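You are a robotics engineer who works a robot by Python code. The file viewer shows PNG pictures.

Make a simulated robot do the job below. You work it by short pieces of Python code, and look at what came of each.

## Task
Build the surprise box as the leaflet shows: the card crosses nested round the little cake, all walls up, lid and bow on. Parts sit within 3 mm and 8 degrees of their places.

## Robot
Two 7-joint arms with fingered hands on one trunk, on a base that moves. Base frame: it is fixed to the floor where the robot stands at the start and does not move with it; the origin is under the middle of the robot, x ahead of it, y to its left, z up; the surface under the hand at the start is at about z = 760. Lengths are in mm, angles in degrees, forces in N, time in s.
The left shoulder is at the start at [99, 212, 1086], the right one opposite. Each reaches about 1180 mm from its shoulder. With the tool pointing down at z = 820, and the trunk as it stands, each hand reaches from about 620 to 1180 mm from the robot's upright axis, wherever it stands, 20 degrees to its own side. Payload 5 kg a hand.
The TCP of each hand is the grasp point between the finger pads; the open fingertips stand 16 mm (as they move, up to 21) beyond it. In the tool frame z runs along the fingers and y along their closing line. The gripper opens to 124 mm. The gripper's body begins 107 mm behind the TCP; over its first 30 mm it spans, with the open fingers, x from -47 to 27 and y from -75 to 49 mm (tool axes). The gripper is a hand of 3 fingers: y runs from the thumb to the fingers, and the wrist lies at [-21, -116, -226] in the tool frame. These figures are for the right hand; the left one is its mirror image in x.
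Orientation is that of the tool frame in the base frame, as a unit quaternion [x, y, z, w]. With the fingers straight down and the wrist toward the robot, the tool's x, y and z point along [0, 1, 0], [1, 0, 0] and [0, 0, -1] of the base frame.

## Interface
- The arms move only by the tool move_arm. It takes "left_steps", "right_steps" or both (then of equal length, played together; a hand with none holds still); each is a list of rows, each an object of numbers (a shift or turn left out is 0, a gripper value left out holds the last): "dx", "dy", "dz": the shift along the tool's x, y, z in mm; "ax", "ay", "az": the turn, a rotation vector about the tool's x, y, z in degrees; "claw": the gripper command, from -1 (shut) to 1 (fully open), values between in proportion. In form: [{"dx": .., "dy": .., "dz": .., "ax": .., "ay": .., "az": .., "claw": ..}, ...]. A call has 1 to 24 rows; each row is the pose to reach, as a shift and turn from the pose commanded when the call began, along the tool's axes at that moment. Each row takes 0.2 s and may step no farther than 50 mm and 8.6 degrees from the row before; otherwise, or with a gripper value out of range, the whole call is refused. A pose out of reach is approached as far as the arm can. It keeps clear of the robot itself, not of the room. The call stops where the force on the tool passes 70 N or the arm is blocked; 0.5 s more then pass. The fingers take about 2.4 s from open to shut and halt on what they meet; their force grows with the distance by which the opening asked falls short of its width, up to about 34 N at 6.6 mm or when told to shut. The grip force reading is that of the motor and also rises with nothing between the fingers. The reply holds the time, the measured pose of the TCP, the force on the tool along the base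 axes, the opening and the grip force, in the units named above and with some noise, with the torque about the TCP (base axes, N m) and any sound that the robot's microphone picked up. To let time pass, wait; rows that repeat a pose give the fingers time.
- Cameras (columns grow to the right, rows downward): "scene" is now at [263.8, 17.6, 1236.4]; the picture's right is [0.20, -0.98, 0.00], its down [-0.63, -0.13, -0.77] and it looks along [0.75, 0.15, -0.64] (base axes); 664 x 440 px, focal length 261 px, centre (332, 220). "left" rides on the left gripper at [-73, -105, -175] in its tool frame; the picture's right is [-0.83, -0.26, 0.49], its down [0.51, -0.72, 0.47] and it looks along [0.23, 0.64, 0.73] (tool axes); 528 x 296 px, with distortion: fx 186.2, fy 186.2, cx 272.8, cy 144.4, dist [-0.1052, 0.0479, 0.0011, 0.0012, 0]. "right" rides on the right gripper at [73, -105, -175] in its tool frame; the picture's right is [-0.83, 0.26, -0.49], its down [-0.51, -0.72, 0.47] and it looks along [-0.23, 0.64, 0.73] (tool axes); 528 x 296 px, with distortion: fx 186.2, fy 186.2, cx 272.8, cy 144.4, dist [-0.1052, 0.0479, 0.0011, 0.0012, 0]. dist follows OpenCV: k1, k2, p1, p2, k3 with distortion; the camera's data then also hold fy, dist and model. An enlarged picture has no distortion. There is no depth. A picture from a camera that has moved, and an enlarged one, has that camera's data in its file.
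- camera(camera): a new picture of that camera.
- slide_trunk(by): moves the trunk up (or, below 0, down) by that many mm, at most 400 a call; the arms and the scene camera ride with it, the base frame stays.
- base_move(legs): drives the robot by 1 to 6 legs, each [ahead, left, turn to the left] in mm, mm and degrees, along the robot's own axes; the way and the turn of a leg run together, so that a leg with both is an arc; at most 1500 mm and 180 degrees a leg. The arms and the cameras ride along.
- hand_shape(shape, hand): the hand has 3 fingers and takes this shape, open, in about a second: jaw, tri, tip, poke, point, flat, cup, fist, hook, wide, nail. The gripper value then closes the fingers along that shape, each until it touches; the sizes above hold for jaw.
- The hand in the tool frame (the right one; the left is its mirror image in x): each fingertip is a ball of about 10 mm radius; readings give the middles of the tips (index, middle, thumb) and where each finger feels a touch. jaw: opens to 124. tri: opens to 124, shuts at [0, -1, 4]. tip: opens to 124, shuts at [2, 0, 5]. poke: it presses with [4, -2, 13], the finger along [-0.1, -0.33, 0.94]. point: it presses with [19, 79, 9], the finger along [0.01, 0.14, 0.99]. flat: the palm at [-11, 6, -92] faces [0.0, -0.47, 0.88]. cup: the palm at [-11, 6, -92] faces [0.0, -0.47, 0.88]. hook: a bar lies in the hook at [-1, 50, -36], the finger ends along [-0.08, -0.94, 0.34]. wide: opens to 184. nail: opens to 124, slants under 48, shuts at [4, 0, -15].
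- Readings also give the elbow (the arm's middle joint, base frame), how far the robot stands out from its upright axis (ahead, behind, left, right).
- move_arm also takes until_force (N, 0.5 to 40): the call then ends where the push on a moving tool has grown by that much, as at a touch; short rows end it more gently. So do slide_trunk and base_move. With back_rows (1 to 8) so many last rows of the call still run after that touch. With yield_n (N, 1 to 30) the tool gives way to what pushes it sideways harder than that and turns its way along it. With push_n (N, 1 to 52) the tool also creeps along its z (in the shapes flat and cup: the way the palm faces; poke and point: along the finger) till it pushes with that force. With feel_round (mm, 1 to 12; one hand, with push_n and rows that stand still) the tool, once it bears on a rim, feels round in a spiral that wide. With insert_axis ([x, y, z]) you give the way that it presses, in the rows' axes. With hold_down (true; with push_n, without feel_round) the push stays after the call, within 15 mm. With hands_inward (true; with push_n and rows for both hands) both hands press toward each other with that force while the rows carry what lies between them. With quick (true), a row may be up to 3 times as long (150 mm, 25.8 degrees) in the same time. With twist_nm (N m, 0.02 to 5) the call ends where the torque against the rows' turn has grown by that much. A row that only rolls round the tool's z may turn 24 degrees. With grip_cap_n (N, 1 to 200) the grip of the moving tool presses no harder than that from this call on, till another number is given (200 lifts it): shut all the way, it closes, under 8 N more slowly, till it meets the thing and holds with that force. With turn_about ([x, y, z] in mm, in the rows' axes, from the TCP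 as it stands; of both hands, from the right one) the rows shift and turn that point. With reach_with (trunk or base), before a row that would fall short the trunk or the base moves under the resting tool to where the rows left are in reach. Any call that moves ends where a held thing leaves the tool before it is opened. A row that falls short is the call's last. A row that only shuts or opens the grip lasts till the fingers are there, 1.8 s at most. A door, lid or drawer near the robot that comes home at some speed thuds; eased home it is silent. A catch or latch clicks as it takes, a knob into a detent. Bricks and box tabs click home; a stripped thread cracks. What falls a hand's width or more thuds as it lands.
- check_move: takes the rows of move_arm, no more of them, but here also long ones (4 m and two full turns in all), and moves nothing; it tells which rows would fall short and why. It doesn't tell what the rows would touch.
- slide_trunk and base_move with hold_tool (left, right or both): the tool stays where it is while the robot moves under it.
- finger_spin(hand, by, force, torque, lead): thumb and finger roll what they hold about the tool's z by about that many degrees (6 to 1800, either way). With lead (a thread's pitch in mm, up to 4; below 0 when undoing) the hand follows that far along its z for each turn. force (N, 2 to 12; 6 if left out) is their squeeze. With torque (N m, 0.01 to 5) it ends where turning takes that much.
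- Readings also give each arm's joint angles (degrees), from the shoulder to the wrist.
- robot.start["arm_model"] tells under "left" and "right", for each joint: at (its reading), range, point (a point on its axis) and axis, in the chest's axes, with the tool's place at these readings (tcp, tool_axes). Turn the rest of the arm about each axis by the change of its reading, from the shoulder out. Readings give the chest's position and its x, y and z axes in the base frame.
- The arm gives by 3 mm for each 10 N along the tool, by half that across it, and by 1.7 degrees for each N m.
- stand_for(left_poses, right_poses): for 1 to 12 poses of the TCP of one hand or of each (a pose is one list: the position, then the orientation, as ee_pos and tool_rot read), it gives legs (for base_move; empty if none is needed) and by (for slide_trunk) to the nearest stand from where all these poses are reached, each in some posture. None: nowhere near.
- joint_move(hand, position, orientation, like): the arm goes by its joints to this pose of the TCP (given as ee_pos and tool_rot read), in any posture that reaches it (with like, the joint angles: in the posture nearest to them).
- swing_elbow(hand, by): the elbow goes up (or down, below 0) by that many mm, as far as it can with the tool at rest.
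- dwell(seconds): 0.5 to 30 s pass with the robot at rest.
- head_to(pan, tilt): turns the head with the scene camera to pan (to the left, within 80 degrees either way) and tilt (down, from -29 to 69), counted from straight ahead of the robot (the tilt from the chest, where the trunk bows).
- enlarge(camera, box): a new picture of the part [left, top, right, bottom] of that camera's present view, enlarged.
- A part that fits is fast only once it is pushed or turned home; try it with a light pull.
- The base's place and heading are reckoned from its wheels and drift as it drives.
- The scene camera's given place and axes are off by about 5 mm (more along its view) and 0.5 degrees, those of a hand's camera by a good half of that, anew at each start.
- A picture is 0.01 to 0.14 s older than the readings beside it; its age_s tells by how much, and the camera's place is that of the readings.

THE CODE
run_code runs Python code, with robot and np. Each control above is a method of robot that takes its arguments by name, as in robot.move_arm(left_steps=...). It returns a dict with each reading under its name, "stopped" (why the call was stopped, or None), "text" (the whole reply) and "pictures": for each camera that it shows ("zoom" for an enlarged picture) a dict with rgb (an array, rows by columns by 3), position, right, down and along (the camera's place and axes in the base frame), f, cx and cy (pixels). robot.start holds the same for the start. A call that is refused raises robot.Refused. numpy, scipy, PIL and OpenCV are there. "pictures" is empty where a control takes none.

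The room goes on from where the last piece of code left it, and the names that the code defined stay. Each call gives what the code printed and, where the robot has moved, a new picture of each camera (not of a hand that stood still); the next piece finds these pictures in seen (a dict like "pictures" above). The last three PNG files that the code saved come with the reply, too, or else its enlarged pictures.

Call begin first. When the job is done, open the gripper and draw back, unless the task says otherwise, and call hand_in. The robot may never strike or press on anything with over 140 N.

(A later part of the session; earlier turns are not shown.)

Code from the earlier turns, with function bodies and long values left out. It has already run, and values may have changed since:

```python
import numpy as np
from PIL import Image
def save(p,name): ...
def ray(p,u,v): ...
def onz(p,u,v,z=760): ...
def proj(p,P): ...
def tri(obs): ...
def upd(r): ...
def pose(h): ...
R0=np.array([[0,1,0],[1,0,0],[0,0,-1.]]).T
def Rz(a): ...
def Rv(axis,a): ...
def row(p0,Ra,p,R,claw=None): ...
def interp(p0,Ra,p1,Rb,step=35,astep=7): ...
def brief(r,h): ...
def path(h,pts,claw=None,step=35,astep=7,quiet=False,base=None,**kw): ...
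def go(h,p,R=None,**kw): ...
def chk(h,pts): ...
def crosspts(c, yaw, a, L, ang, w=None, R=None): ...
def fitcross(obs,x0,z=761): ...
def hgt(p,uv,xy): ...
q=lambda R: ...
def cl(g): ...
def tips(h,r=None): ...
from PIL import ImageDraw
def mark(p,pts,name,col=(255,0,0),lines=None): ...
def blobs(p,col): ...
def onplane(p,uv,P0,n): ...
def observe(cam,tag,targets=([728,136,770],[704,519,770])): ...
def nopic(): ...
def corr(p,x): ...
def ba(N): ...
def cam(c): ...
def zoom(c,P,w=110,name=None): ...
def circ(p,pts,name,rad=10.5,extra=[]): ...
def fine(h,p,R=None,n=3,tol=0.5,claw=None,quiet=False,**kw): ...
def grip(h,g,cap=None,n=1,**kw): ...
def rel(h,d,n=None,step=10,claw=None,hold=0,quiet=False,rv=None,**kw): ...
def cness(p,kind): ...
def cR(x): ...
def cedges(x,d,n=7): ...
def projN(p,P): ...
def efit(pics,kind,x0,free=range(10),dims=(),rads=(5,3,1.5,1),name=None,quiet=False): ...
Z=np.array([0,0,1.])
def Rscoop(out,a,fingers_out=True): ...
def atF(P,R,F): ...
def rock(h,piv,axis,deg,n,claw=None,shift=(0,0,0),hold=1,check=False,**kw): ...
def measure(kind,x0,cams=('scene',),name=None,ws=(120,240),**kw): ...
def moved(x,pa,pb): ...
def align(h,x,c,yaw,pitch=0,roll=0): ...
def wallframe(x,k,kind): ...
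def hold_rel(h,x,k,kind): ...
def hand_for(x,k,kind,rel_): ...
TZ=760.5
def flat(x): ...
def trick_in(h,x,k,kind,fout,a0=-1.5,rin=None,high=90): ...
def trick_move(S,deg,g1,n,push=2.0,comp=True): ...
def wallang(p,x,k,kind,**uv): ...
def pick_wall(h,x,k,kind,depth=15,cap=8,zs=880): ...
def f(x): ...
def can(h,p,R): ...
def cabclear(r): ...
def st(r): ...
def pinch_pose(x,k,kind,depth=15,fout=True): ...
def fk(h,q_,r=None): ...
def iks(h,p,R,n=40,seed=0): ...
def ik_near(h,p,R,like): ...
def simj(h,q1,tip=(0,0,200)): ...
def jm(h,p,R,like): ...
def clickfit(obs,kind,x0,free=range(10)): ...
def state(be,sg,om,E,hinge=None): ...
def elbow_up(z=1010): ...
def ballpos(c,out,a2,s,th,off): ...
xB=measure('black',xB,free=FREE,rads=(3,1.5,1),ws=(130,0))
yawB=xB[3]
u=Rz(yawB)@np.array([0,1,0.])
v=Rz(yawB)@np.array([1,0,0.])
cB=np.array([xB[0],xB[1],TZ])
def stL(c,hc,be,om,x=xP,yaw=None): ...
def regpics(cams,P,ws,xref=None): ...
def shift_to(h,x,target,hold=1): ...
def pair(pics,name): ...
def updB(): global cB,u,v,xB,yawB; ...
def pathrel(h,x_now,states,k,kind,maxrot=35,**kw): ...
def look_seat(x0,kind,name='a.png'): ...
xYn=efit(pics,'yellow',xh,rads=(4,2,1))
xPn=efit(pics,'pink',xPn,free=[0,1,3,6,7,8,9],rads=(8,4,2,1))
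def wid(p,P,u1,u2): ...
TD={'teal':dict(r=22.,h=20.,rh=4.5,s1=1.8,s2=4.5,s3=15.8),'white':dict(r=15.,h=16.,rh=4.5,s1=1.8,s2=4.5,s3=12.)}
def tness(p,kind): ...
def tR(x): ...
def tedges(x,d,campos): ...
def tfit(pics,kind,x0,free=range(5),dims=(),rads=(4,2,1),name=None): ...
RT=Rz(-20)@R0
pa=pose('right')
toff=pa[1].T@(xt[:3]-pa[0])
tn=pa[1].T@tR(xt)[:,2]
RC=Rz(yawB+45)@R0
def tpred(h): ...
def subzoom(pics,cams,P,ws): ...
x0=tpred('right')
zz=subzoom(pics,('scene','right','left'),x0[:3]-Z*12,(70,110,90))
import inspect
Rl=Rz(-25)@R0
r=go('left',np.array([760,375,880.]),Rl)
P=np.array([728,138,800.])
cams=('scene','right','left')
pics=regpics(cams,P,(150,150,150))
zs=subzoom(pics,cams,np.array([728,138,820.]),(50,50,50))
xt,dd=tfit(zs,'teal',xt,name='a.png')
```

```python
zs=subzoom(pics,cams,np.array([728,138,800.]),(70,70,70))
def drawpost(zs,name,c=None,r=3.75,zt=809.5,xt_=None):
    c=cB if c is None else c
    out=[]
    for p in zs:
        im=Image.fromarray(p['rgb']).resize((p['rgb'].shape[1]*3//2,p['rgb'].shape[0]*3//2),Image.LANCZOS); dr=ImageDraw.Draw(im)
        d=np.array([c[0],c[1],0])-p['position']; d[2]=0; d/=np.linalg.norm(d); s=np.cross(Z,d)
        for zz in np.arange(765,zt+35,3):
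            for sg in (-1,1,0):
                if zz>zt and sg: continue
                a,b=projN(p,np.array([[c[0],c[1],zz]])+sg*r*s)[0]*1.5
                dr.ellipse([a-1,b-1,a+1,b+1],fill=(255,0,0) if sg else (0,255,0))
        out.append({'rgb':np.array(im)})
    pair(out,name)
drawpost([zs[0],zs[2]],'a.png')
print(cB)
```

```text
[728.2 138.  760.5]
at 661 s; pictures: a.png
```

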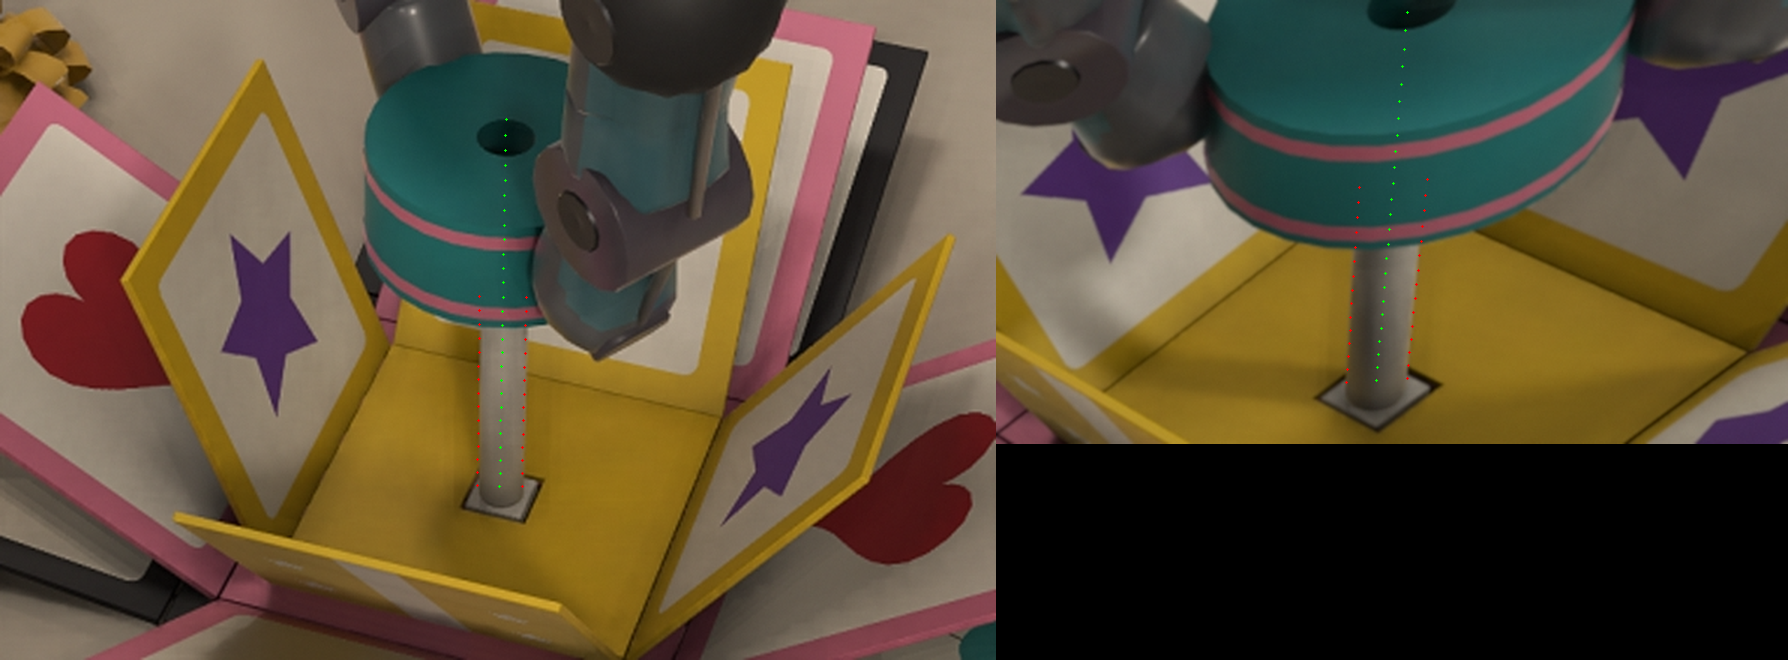

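```python
r=rel('right',[0.3,0.1,-18],step=2,until_force=2.0)
zs=[zoom(c_,np.array([728,138,800.]),90) for c_ in ('scene','left')]
pair(zs,'a.png')
```

```text
right t 663.5 pos [731.1 139.3 820.5] z [-0.004, -0.007, -1.0] y [0.873, 0.488, -0.007] F [0.2, 0.6, -0.1] gap 40.1 grip 6.1 stop: None
   > right_touch: [[1.5, 19.6, 4.6], -, [0.2, -20.6, 2.9]]
at 663 s; pictures: scene, right, a.png
```

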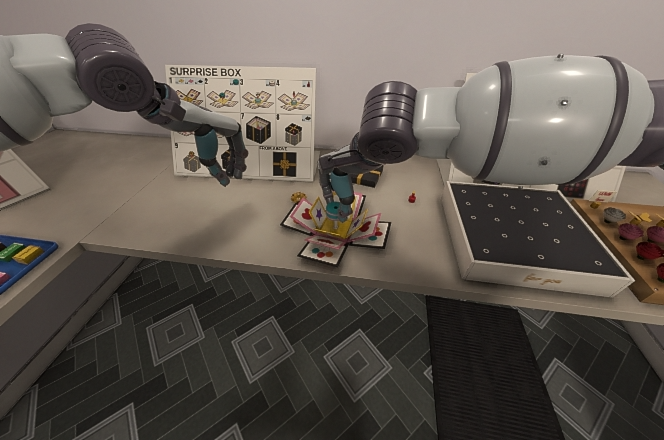

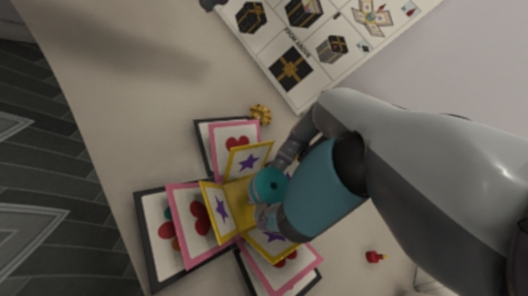

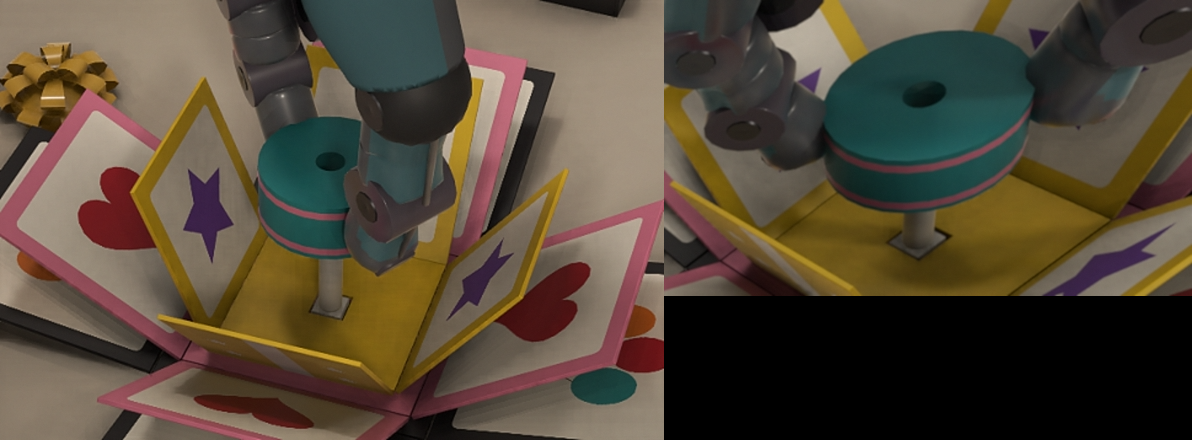

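```python
r=rel('right',[-0.5,-0.8,-17],step=2,until_force=2.0)
zs=[zoom(c_,np.array([728,138,795.]),110) for c_ in ('scene','left','right')]
pair(zs,'a.png')
```

```text
right t 665.7 pos [729.  137.9 804. ] z [-0.004, -0.007, -1.0] y [0.873, 0.488, -0.007] F [-0.6, 0.3, -0.2] gap 40.1 grip 5.9 stop: None
   > right_touch: [[2.8, 20.3, 5.0], -, [0.3, -21.0, 2.9]]
at 666 s; pictures: scene, right, a.png
```

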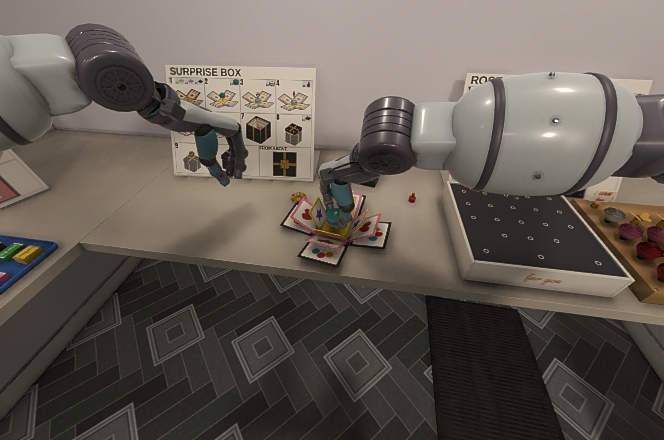

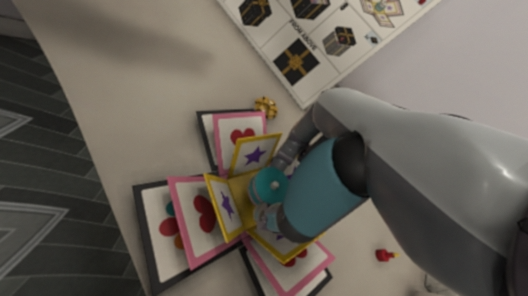

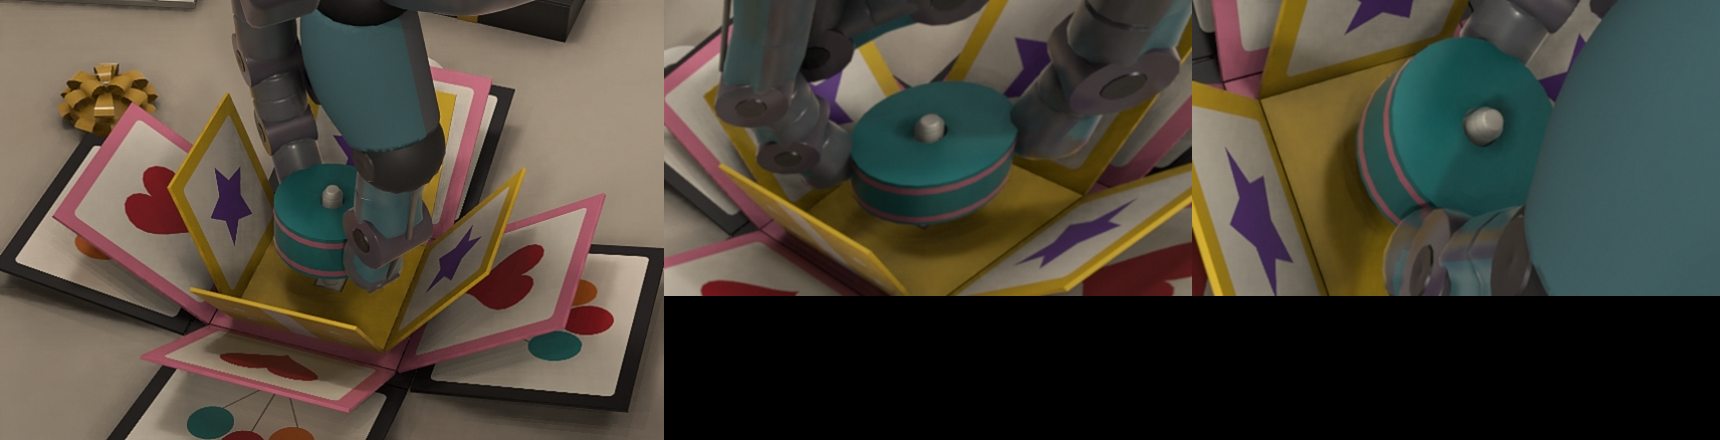

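```python
r=rel('right',[0,0,-14],step=2,until_force=1.5)
zs=[zoom(c_,np.array([728,138,790.]),120) for c_ in ('scene','left','right')]
pair(zs,'a.png')
```

```text
right t 667.7 pos [728.8 139.2 790.8] z [-0.004, -0.007, -1.0] y [0.873, 0.488, -0.007] F [-0.2, 0.0, 0.1] gap 40.1 grip 5.6 stop: None
   > right_touch: [[2.1, 20.7, 4.5], -, [-0.3, -21.5, 2.9]]
at 668 s; pictures: scene, right, a.png
```

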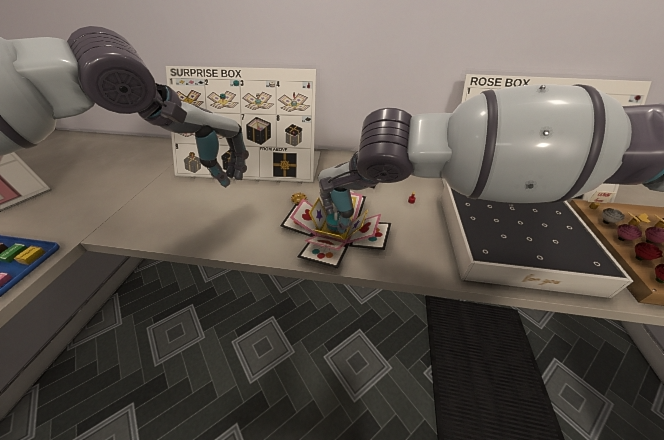

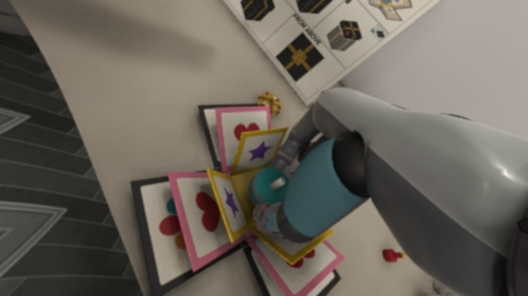

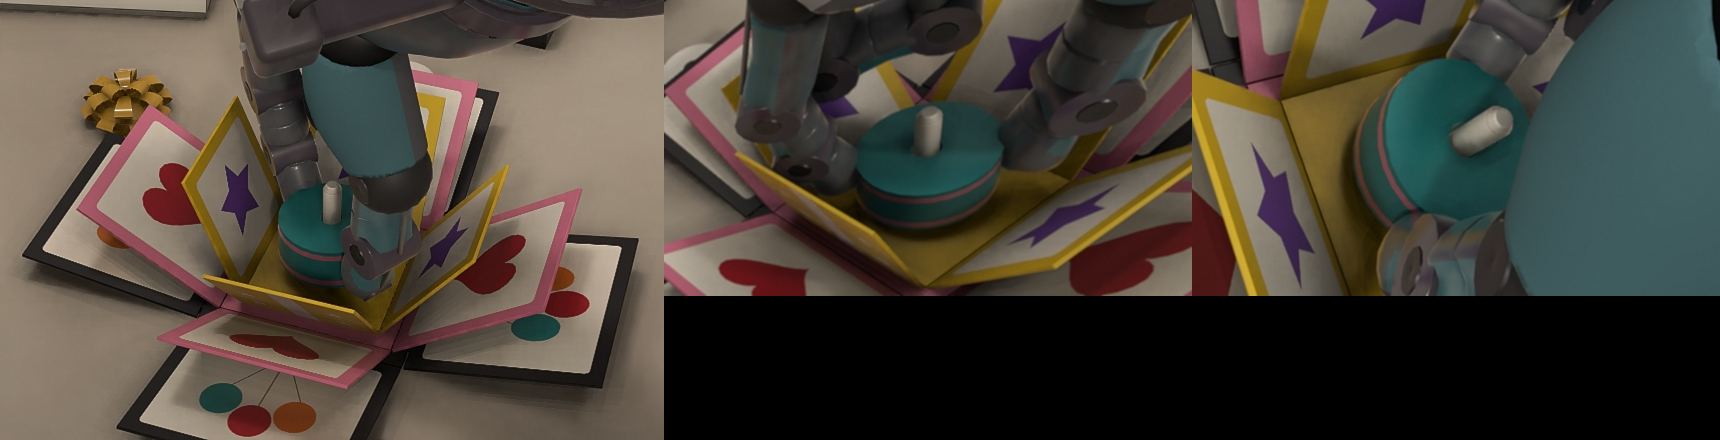

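```python
print(v,u)
r=rel('right',-28*v,step=2,until_force=2.5)
x0=xB.copy(); x0[:2]+= -27*v[:2]
xb=measure('black',x0,cams=('scene','left'),name='a.png',ws=(260,260),rads=(6,4,2,1),free=[0,1,3,6,7,8,9])
print(xb)
```

```text
[ 1.  -0.3  0. ] [0.3 1.  0. ]
right t 671.0 pos [703.7 145.7 789.2] z [-0.003, -0.005, -1.0] y [0.874, 0.486, -0.005] F [0.0, -0.2, 0.5] gap 40.1 grip 6.1 stop: None
   > right_touch: [[1.7, 20.1, 5.7], -, [0.0, -20.6, 2.5]]
black xyz [703.8 146.5 761.5] yaw,pitch,roll [-15.5   0.    0. ] walls [12.9  6.7 11.7  9.9] n [83, 53] med 0.24 {}
[703.8 146.5 761.5 -15.5   0.    0.   12.9   6.7  11.7   9.9]
at 671 s; pictures: scene, right, a.png
```

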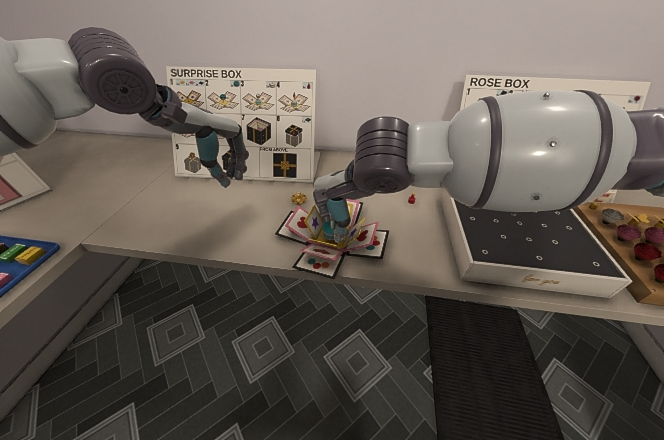

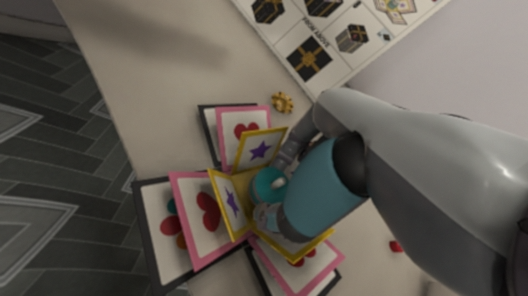

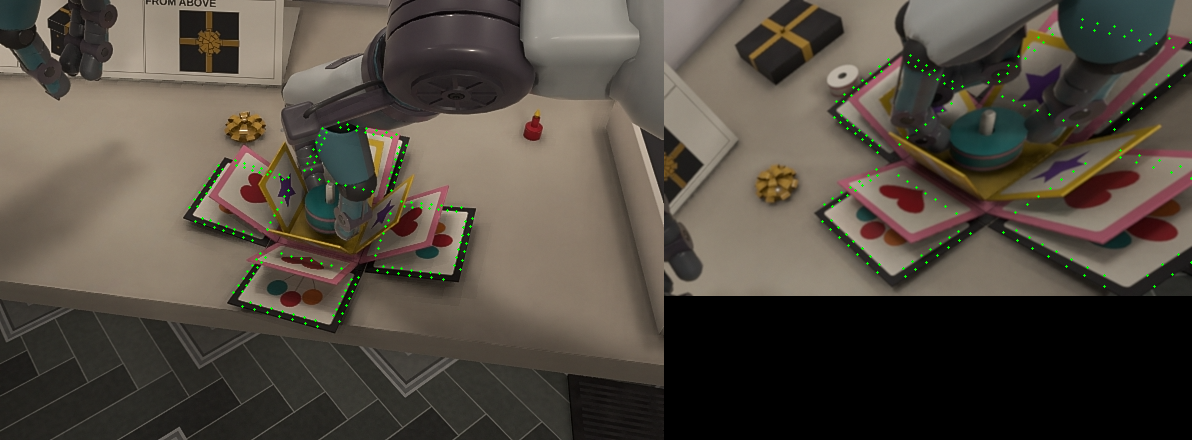

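```python
xB=xb.copy(); cB=np.array([xb[0],xb[1],TZ]); yawB=xb[3]
r=rel('right',[0,0,-11],step=1.5,until_force=2.0)
zs=[zoom(c_,cB+[0,0,25],120) for c_ in ('scene','left','right')]
pair(zs,'a.png')
```

```text
right t 673.0 pos [701.6 146.7 782.9] z [-0.003, -0.005, -1.0] y [0.874, 0.486, -0.005] F [0.3, 0.2, 1.2] gap 40.2 grip 5.5 stop: stopped in row 8 (right hand): the force on the tool changed by as much as was asked; the commanded pose now lies on the row's line, as far along as the tool got
   > right_touch: [[2.3, 20.2, 6.3], -, [-0.6, -21.5, 2.8]]
at 673 s; pictures: scene, right, a.png
```

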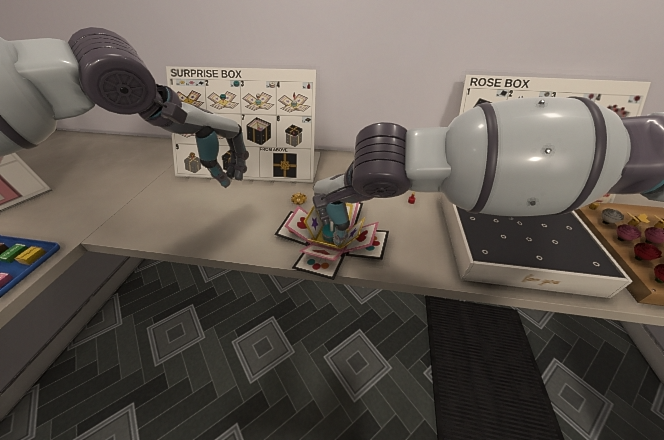

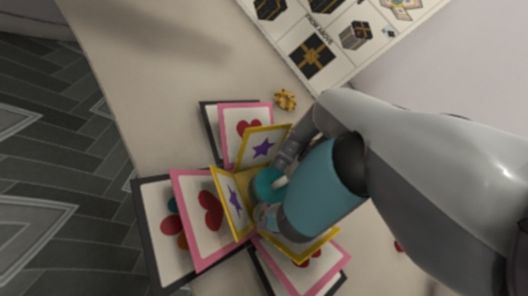

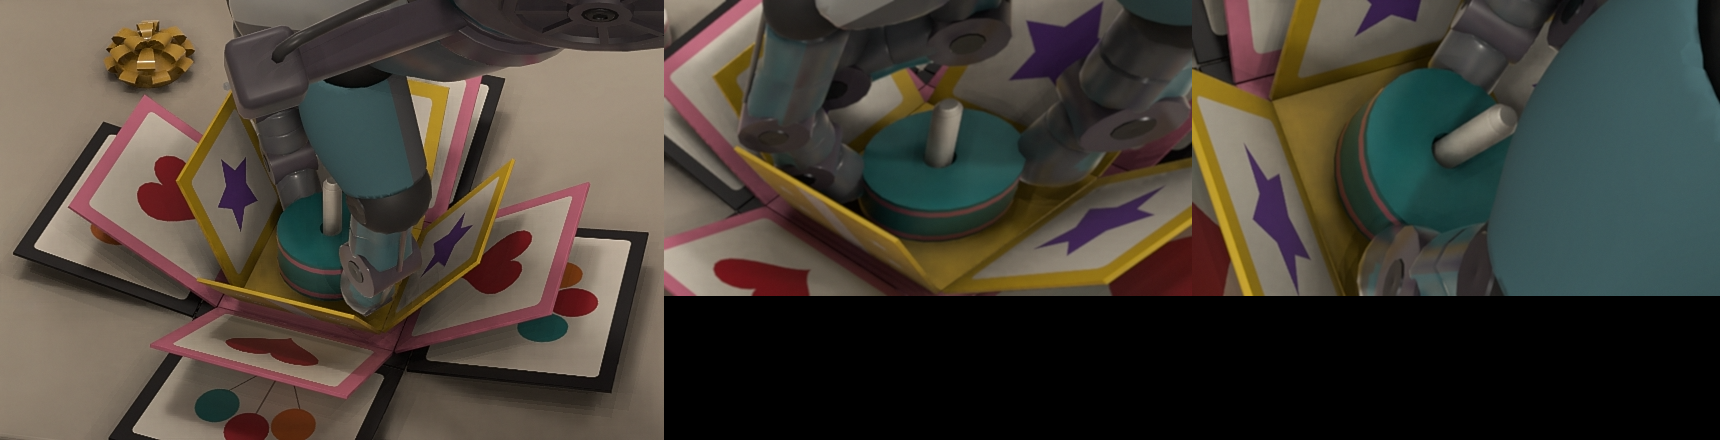

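```python
r=rel('right',[0,0,1.0],n=1,quiet=True)
r=grip('right',46,n=2)
r=rel('right',[0,0,70],step=8,until_force=3)
zs=[zoom(c_,cB+[0,0,25],120) for c_ in ('scene','left','right')]
pair(zs,'a.png')
```

```text
right t 675.0 pos [702.8 145.6 782.6] z [-0.003, -0.005, -1.0] y [0.873, 0.487, -0.005] F [0.5, 0.7, 0.1] gap 45.7 grip 0.0 stop: None
right t 678.3 pos [703.1 144.8 852.5] z [-0.003, -0.005, -1.0] y [0.873, 0.487, -0.005] F [0.2, 0.8, -0.1] gap 47.0 grip 0.1 stop: None
at 678 s; pictures: scene, right, a.png
```

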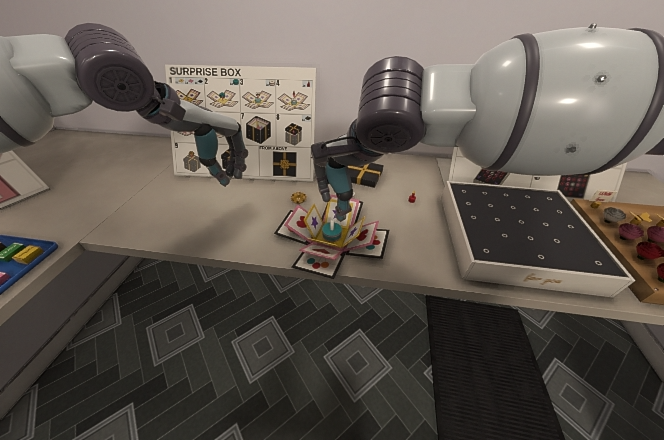

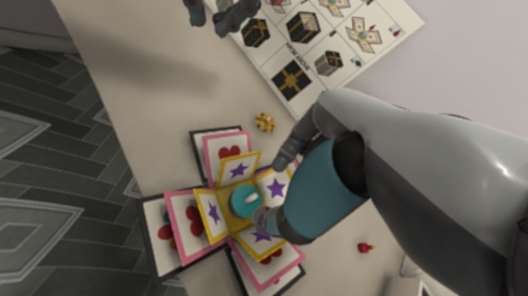

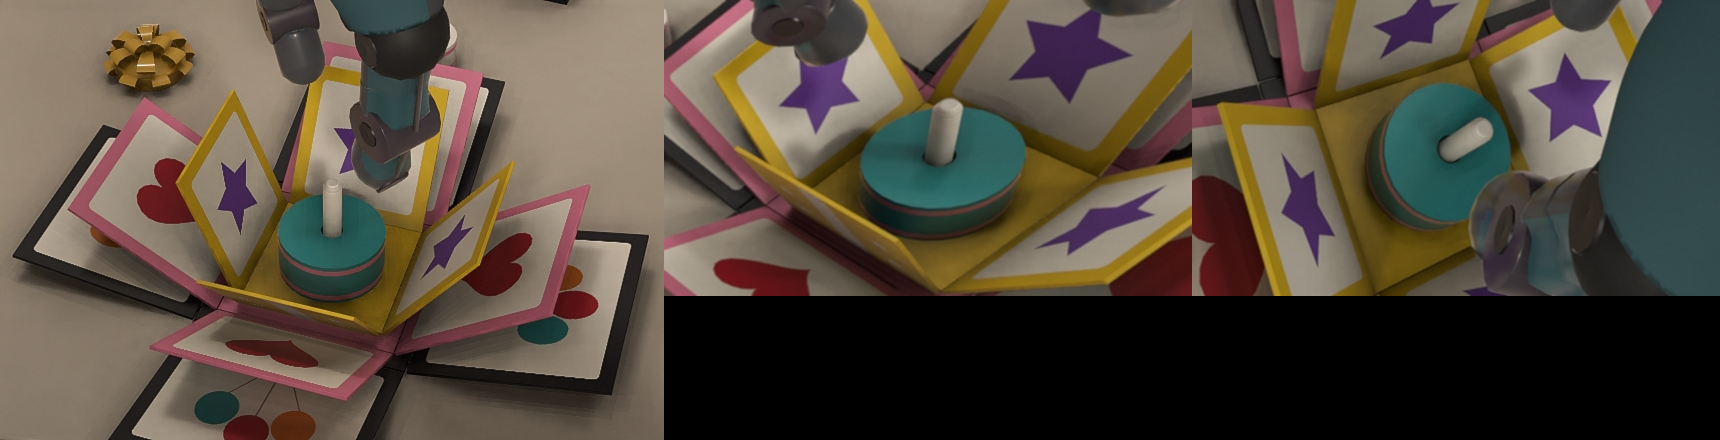

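```python
r=rel('right',[0,0,30],step=15,quiet=True)
updB()
pics=regpics(cams,cB+[0,0,25],(200,200,200))
zs=subzoom(pics,cams,cB+[0,0,15],(50,50,50))
xt,dd=tfit(zs,'teal',[cB[0],cB[1],783.5,0,0],name='a.png')
print(TD)
W=np.array([848.4,107.9,776.6])
zs=[zoom(c_,W,80) for c_ in ('scene','left','right')]
pair(zs,'b.png')
```

```text
black xyz [701.1 146.8 761.5] yaw,pitch,roll [-15.4   0.    0. ] walls [11.4  7.8 12.5 11.3] n [91] med 0.09 {}
  reg scene [-0.1 -0.1]
  reg right [-2.3  0. ]
  reg left [-1.2 -0.7]
teal top [700.  147.1 783.8] tilt [ 0.1 -0.5] bottom [700.1 147.2 763.8] n [58, 52, 50] med 0.26 {}
{'teal': {'r': np.float64(21.549815781381138), 'h': 20.0, 'rh': np.float64(4.000910517259564), 's1': np.float64(1.9159534279780448), 's2': np.float64(5.253887236744317), 's3': np.float64(15.901704267713821)}, 'white': {'r': 15.0, 'h': 16.0, 'rh': 4.5, 's1': 1.8, 's2': 4.5, 's3': 12.0}}
at 679 s; pictures: scene, right, a.png, b.png
```

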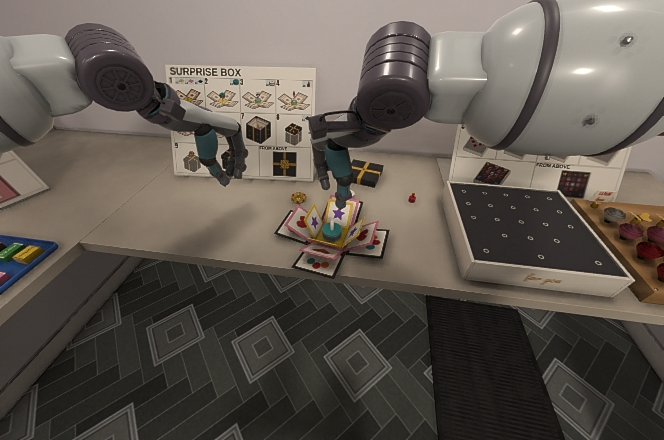

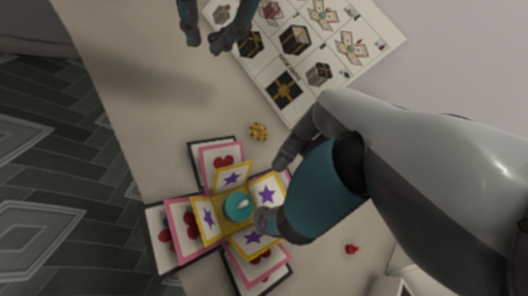

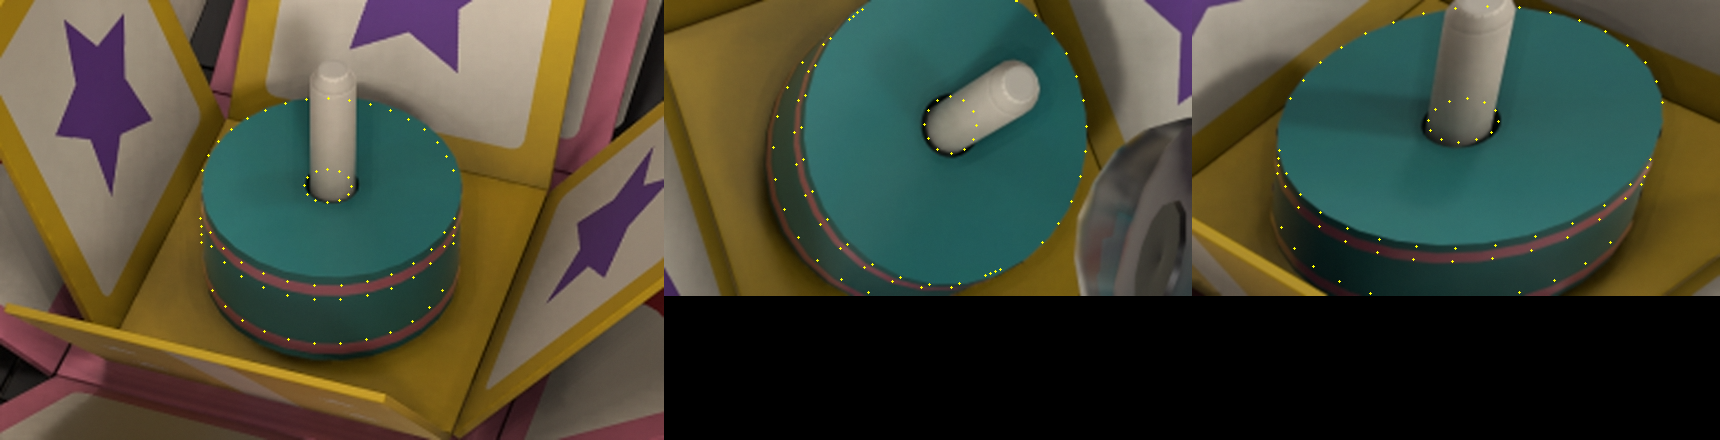

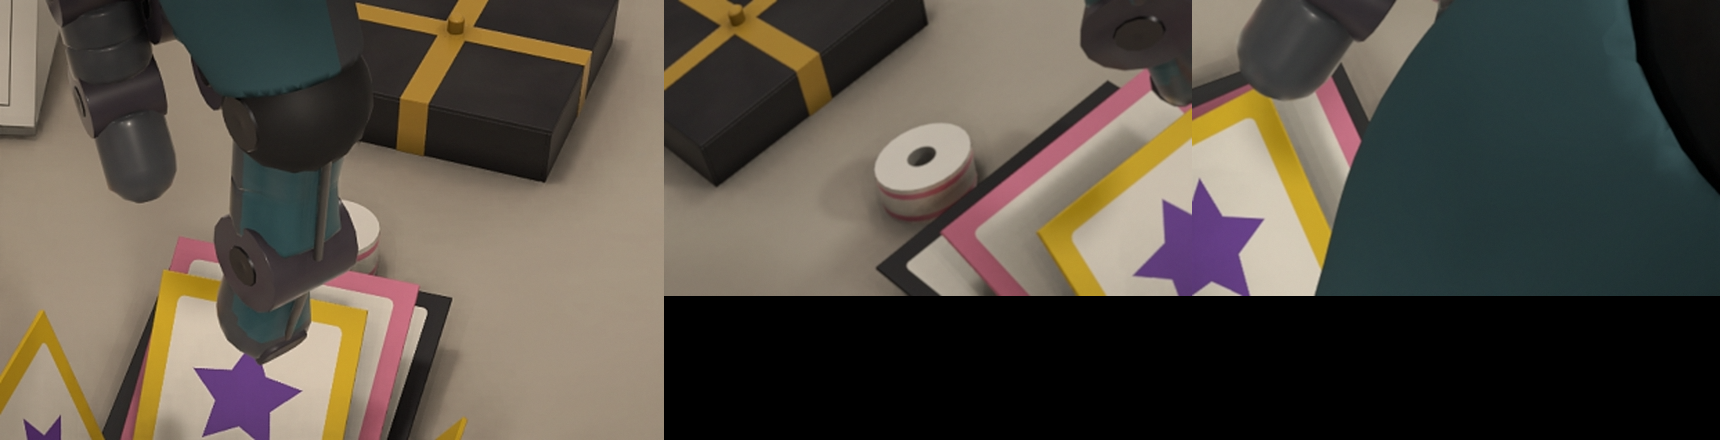

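```python
RW=Rz(yawB+85)@R0
Ph=np.array([848.,108,860])
print(can('right',Ph,RW))
print(can('right',np.array([848.,108,778]),RW))
r=go('right',Ph,RW); st(r)
zs=[zoom(c_,W,60) for c_ in ('scene','left','right')]
pair(zs,'b.png')
```

```text
every row is in reach
every row is in reach
right t 680.9 pos [849.9 108.2 859.5] z [-0.004, 0.003, -1.0] y [0.352, 0.936, 0.001] F [-0.3, -0.8, 0.4] gap 47.0 grip 0.1 stop: None
None [525.1, -328.5, 1057.4] 520 [129.7, 34.1, -87.4, 85.2, 104.1, -58.7, -21.7]
at 681 s; pictures: scene, right, b.png
```

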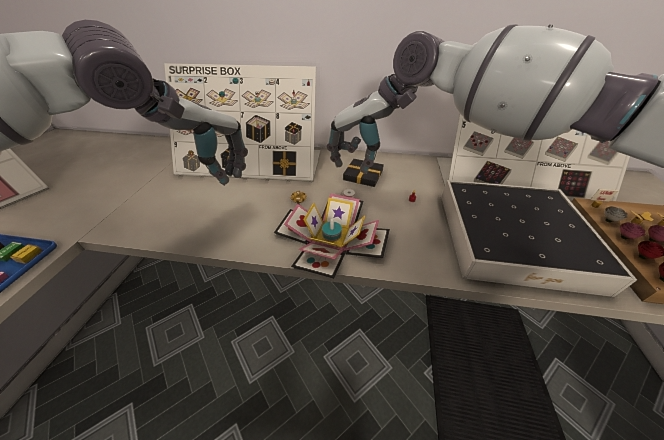

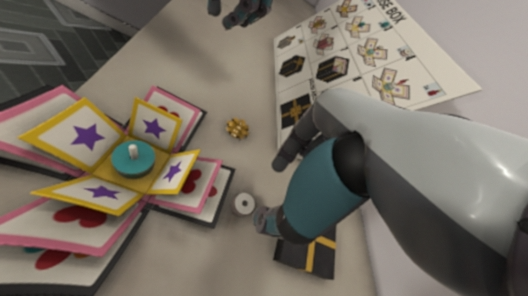

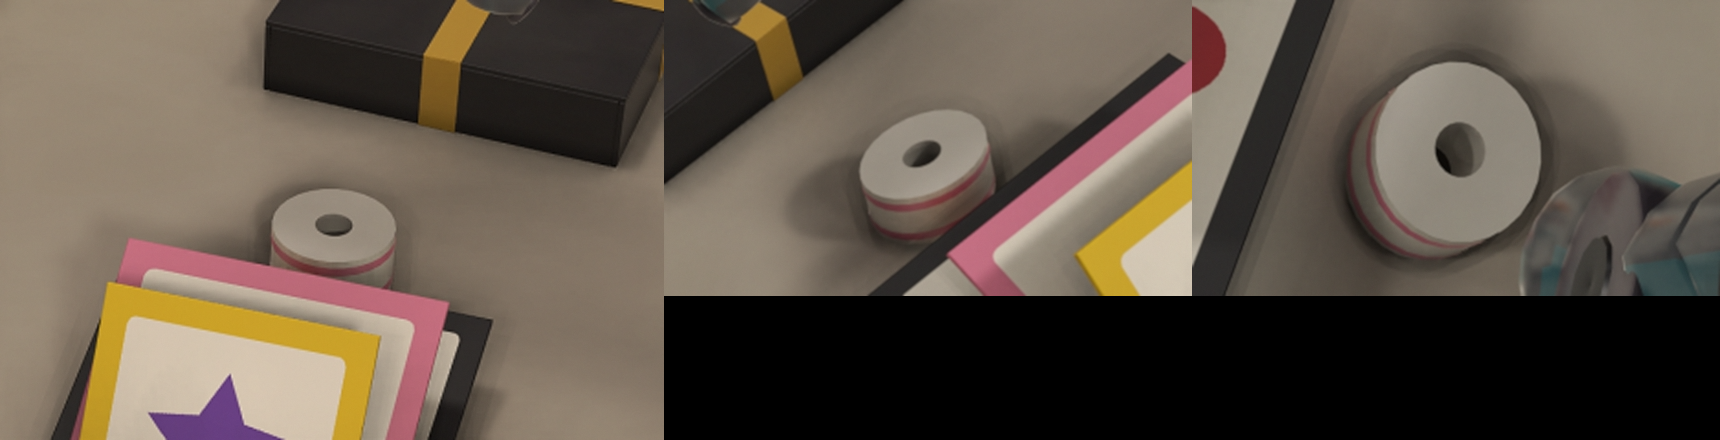

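```python
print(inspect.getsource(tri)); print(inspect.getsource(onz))
pts=[(333.5,224.5),(922-664,153.5),(1460-1192,149.5)]
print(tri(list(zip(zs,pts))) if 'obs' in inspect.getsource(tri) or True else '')
```

```text
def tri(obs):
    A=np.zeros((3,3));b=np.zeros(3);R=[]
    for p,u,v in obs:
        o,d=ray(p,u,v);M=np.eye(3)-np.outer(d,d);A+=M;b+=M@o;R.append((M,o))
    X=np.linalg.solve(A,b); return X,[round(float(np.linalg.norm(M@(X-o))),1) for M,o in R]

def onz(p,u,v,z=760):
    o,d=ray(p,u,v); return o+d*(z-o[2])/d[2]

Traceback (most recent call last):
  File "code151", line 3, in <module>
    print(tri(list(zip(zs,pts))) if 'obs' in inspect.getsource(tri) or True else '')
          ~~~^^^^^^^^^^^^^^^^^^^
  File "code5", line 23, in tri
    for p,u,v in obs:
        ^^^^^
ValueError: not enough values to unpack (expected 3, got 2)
at 681 s; pictures: none, as the robot has not moved
```

```python
print(tri([(p,a,b) for p,(a,b) in zip(zs,pts)]))
for p,(a,b) in zip(zs,pts): print(onz(p,a,b,776.6))
print(np.linalg.norm(onz(zs[0],271,226,776.6)-onz(zs[0],396,226,776.6)), np.linalg.norm(onz(zs[0],315,225,776.6)-onz(zs[0],352,225,776.6)))
print(tips('right'))
print(toff)
```

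```text
(array([849.5, 107.5, 774.8]), [0.1, 0.3, 0.4])
[846.7 107.5 776.6]
[847.8 109.  776.6]
[849.1 107.2 776.6]
30.20722676083126 8.945238661699403
[[860.7 138.6 854.5]
 [860.7 100.4 916.2]
 [837.9  76.1 857.2]]
[ 0.1 -0.2 -0.9]
at 681 s; pictures: none, as the robot has not moved
```

```python
W=np.array([848.8,107.8,776.5])
r=grip('right',42)
r=fine('right',W+[-0.8,0,22],RW)
r=rel('right',[0,0,-25],step=2.5,until_force=1.5)
zs=[zoom(c_,W,70) for c_ in ('scene','left','right')]
pair(zs,'b.png'); print(tips('right'))
```

```text
right t 681.8 pos [849.6 108.2 859.3] z [0.0, 0.002, -1.0] y [0.35, 0.937, 0.002] F [-0.2, -0.2, 0.0] gap 43.0 grip 0.1 stop: None
right t 684.5 pos [847.6 108.1 799. ] z [0.001, -0.006, -1.0] y [0.35, 0.937, -0.006] F [-0.3, 1.1, -0.1] gap 43.0 grip 0.1 stop: None
right t 687.2 pos [845.2 108.9 777. ] z [0.001, -0.006, -1.0] y [0.35, 0.937, -0.006] F [0.4, 0.0, 0.0] gap 43.0 grip 0.1 stop: stopped in row 10 (right hand): the force on the tool changed by as much as was asked; the commanded pose now lies on the row's line, as far along as the tool got
   > right_touch: [[4.5, 32.2, 16.8], -, -]
[[855.  137.6 772.4]
 [855.8 101.7 833.9]
 [834.2  79.4 774.2]]
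at 687 s; pictures: scene, right, b.png
```

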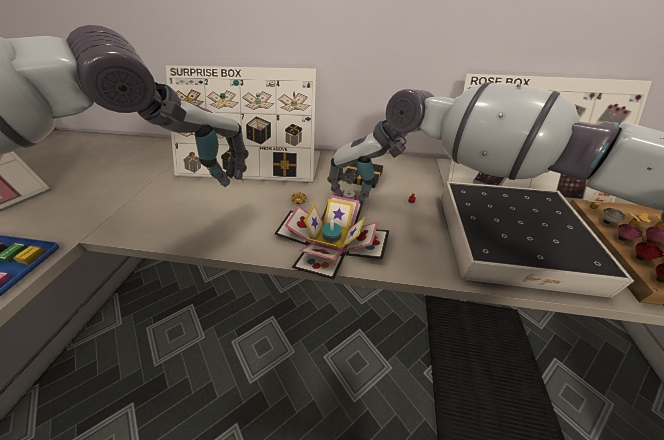

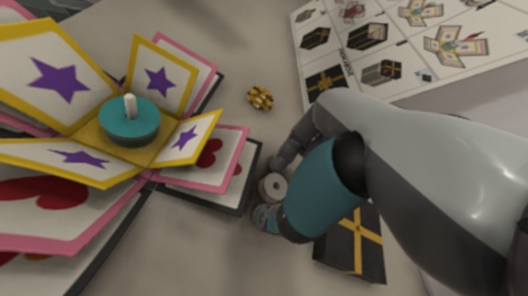

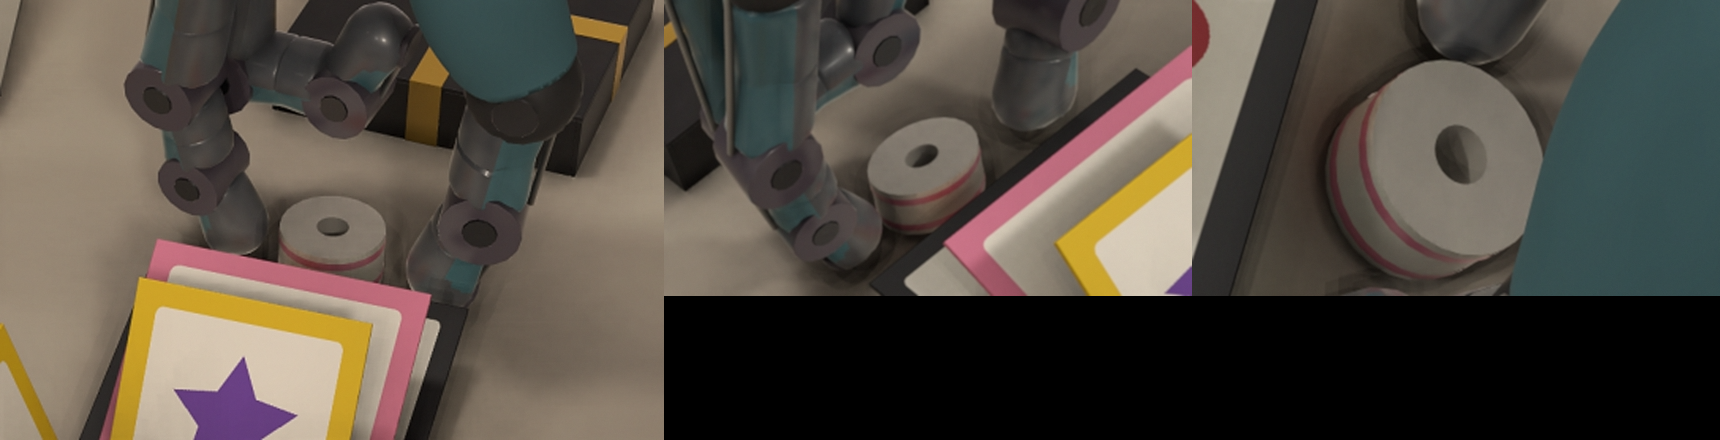

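```python
r=rel('right',[2.0,-0.4,1.5],n=2,hold=1)
t=tips('right'); print((t[0]+t[2])/2)
d=W-(t[0]+t[2])/2; d[2]=0
if np.linalg.norm(d)>0.8:
    r=rel('right',d,n=2,hold=1)
t=tips('right'); print((t[0]+t[2])/2)
zs=[zoom(c_,W,70) for c_ in ('scene','left','right')]
circ(zs[2],[t[0],t[2]],'a.png')
pair(zs,'b.png')
```

```text
right t 687.8 pos [847.9 107.  778.4] z [0.001, -0.006, -1.0] y [0.35, 0.937, -0.006] F [-0.3, 0.3, -0.1] gap 43.1 grip 0.0 stop: None
[847.3 106.6 774.7]
right t 688.5 pos [849.5 108.2 779. ] z [0.001, -0.006, -1.0] y [0.35, 0.937, -0.006] F [-0.3, 0.1, 0.5] gap 43.1 grip 0.1 stop: None
[848.9 107.8 775.3]
at 689 s; pictures: scene, right, a.png, b.png
```

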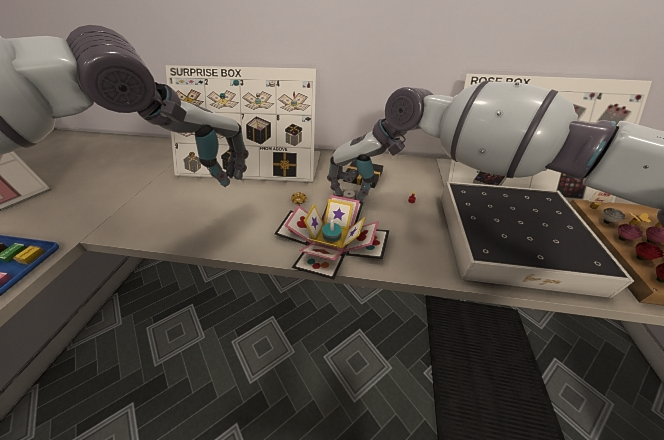

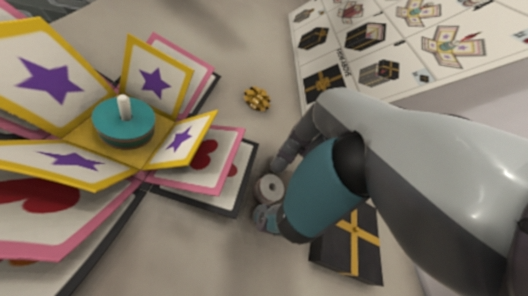

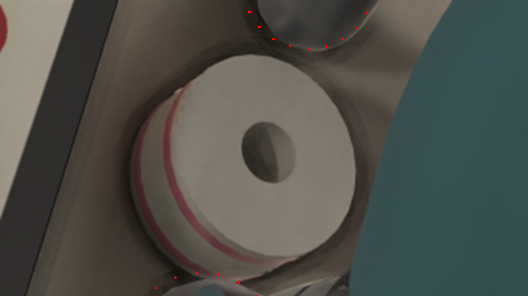

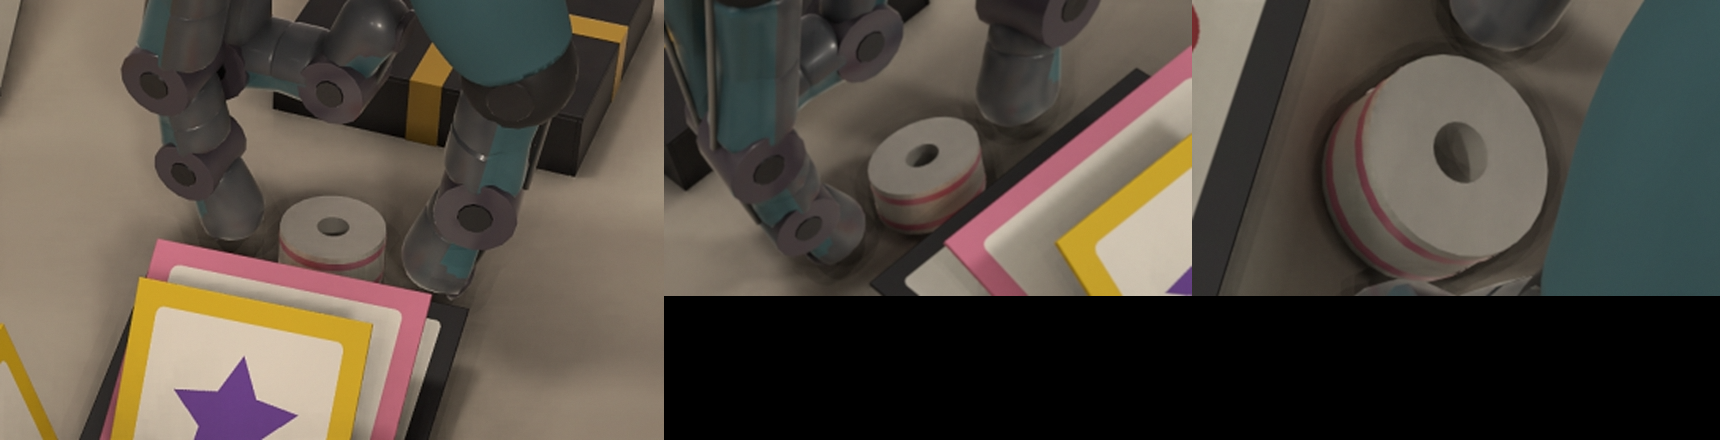

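```python
r=rel('right',[0,0,-1.6],n=2,hold=1)
r=grip('right',-10,cap=5,n=2)
print(tips('right'))
zs=[zoom(c_,W,70) for c_ in ('scene','left','right')]
pair(zs,'b.png')
```

```text
right t 689.3 pos [850.  108.8 777.2] z [0.001, -0.006, -1.0] y [0.35, 0.937, -0.006] F [0.3, 0.2, 1.1] gap 43.1 grip 0.0 stop: None
   > right_touch: [[3.7, 33.4, 16.9], -, -]
right t 691.2 pos [850.  108.6 777.4] z [0.001, -0.006, -1.0] y [0.35, 0.937, -0.006] F [-0.4, 0.9, 0.4] gap 23.8 grip 5.1 stop: None
   > right_touch: [[1.7, 13.8, 5.1], -, [-0.4, -14.3, 3.8]]
[[856.2 129.  772.9]
 [858.8 100.7 843.3]
 [841.9  86.7 773.5]]
at 691 s; pictures: scene, right, b.png
```

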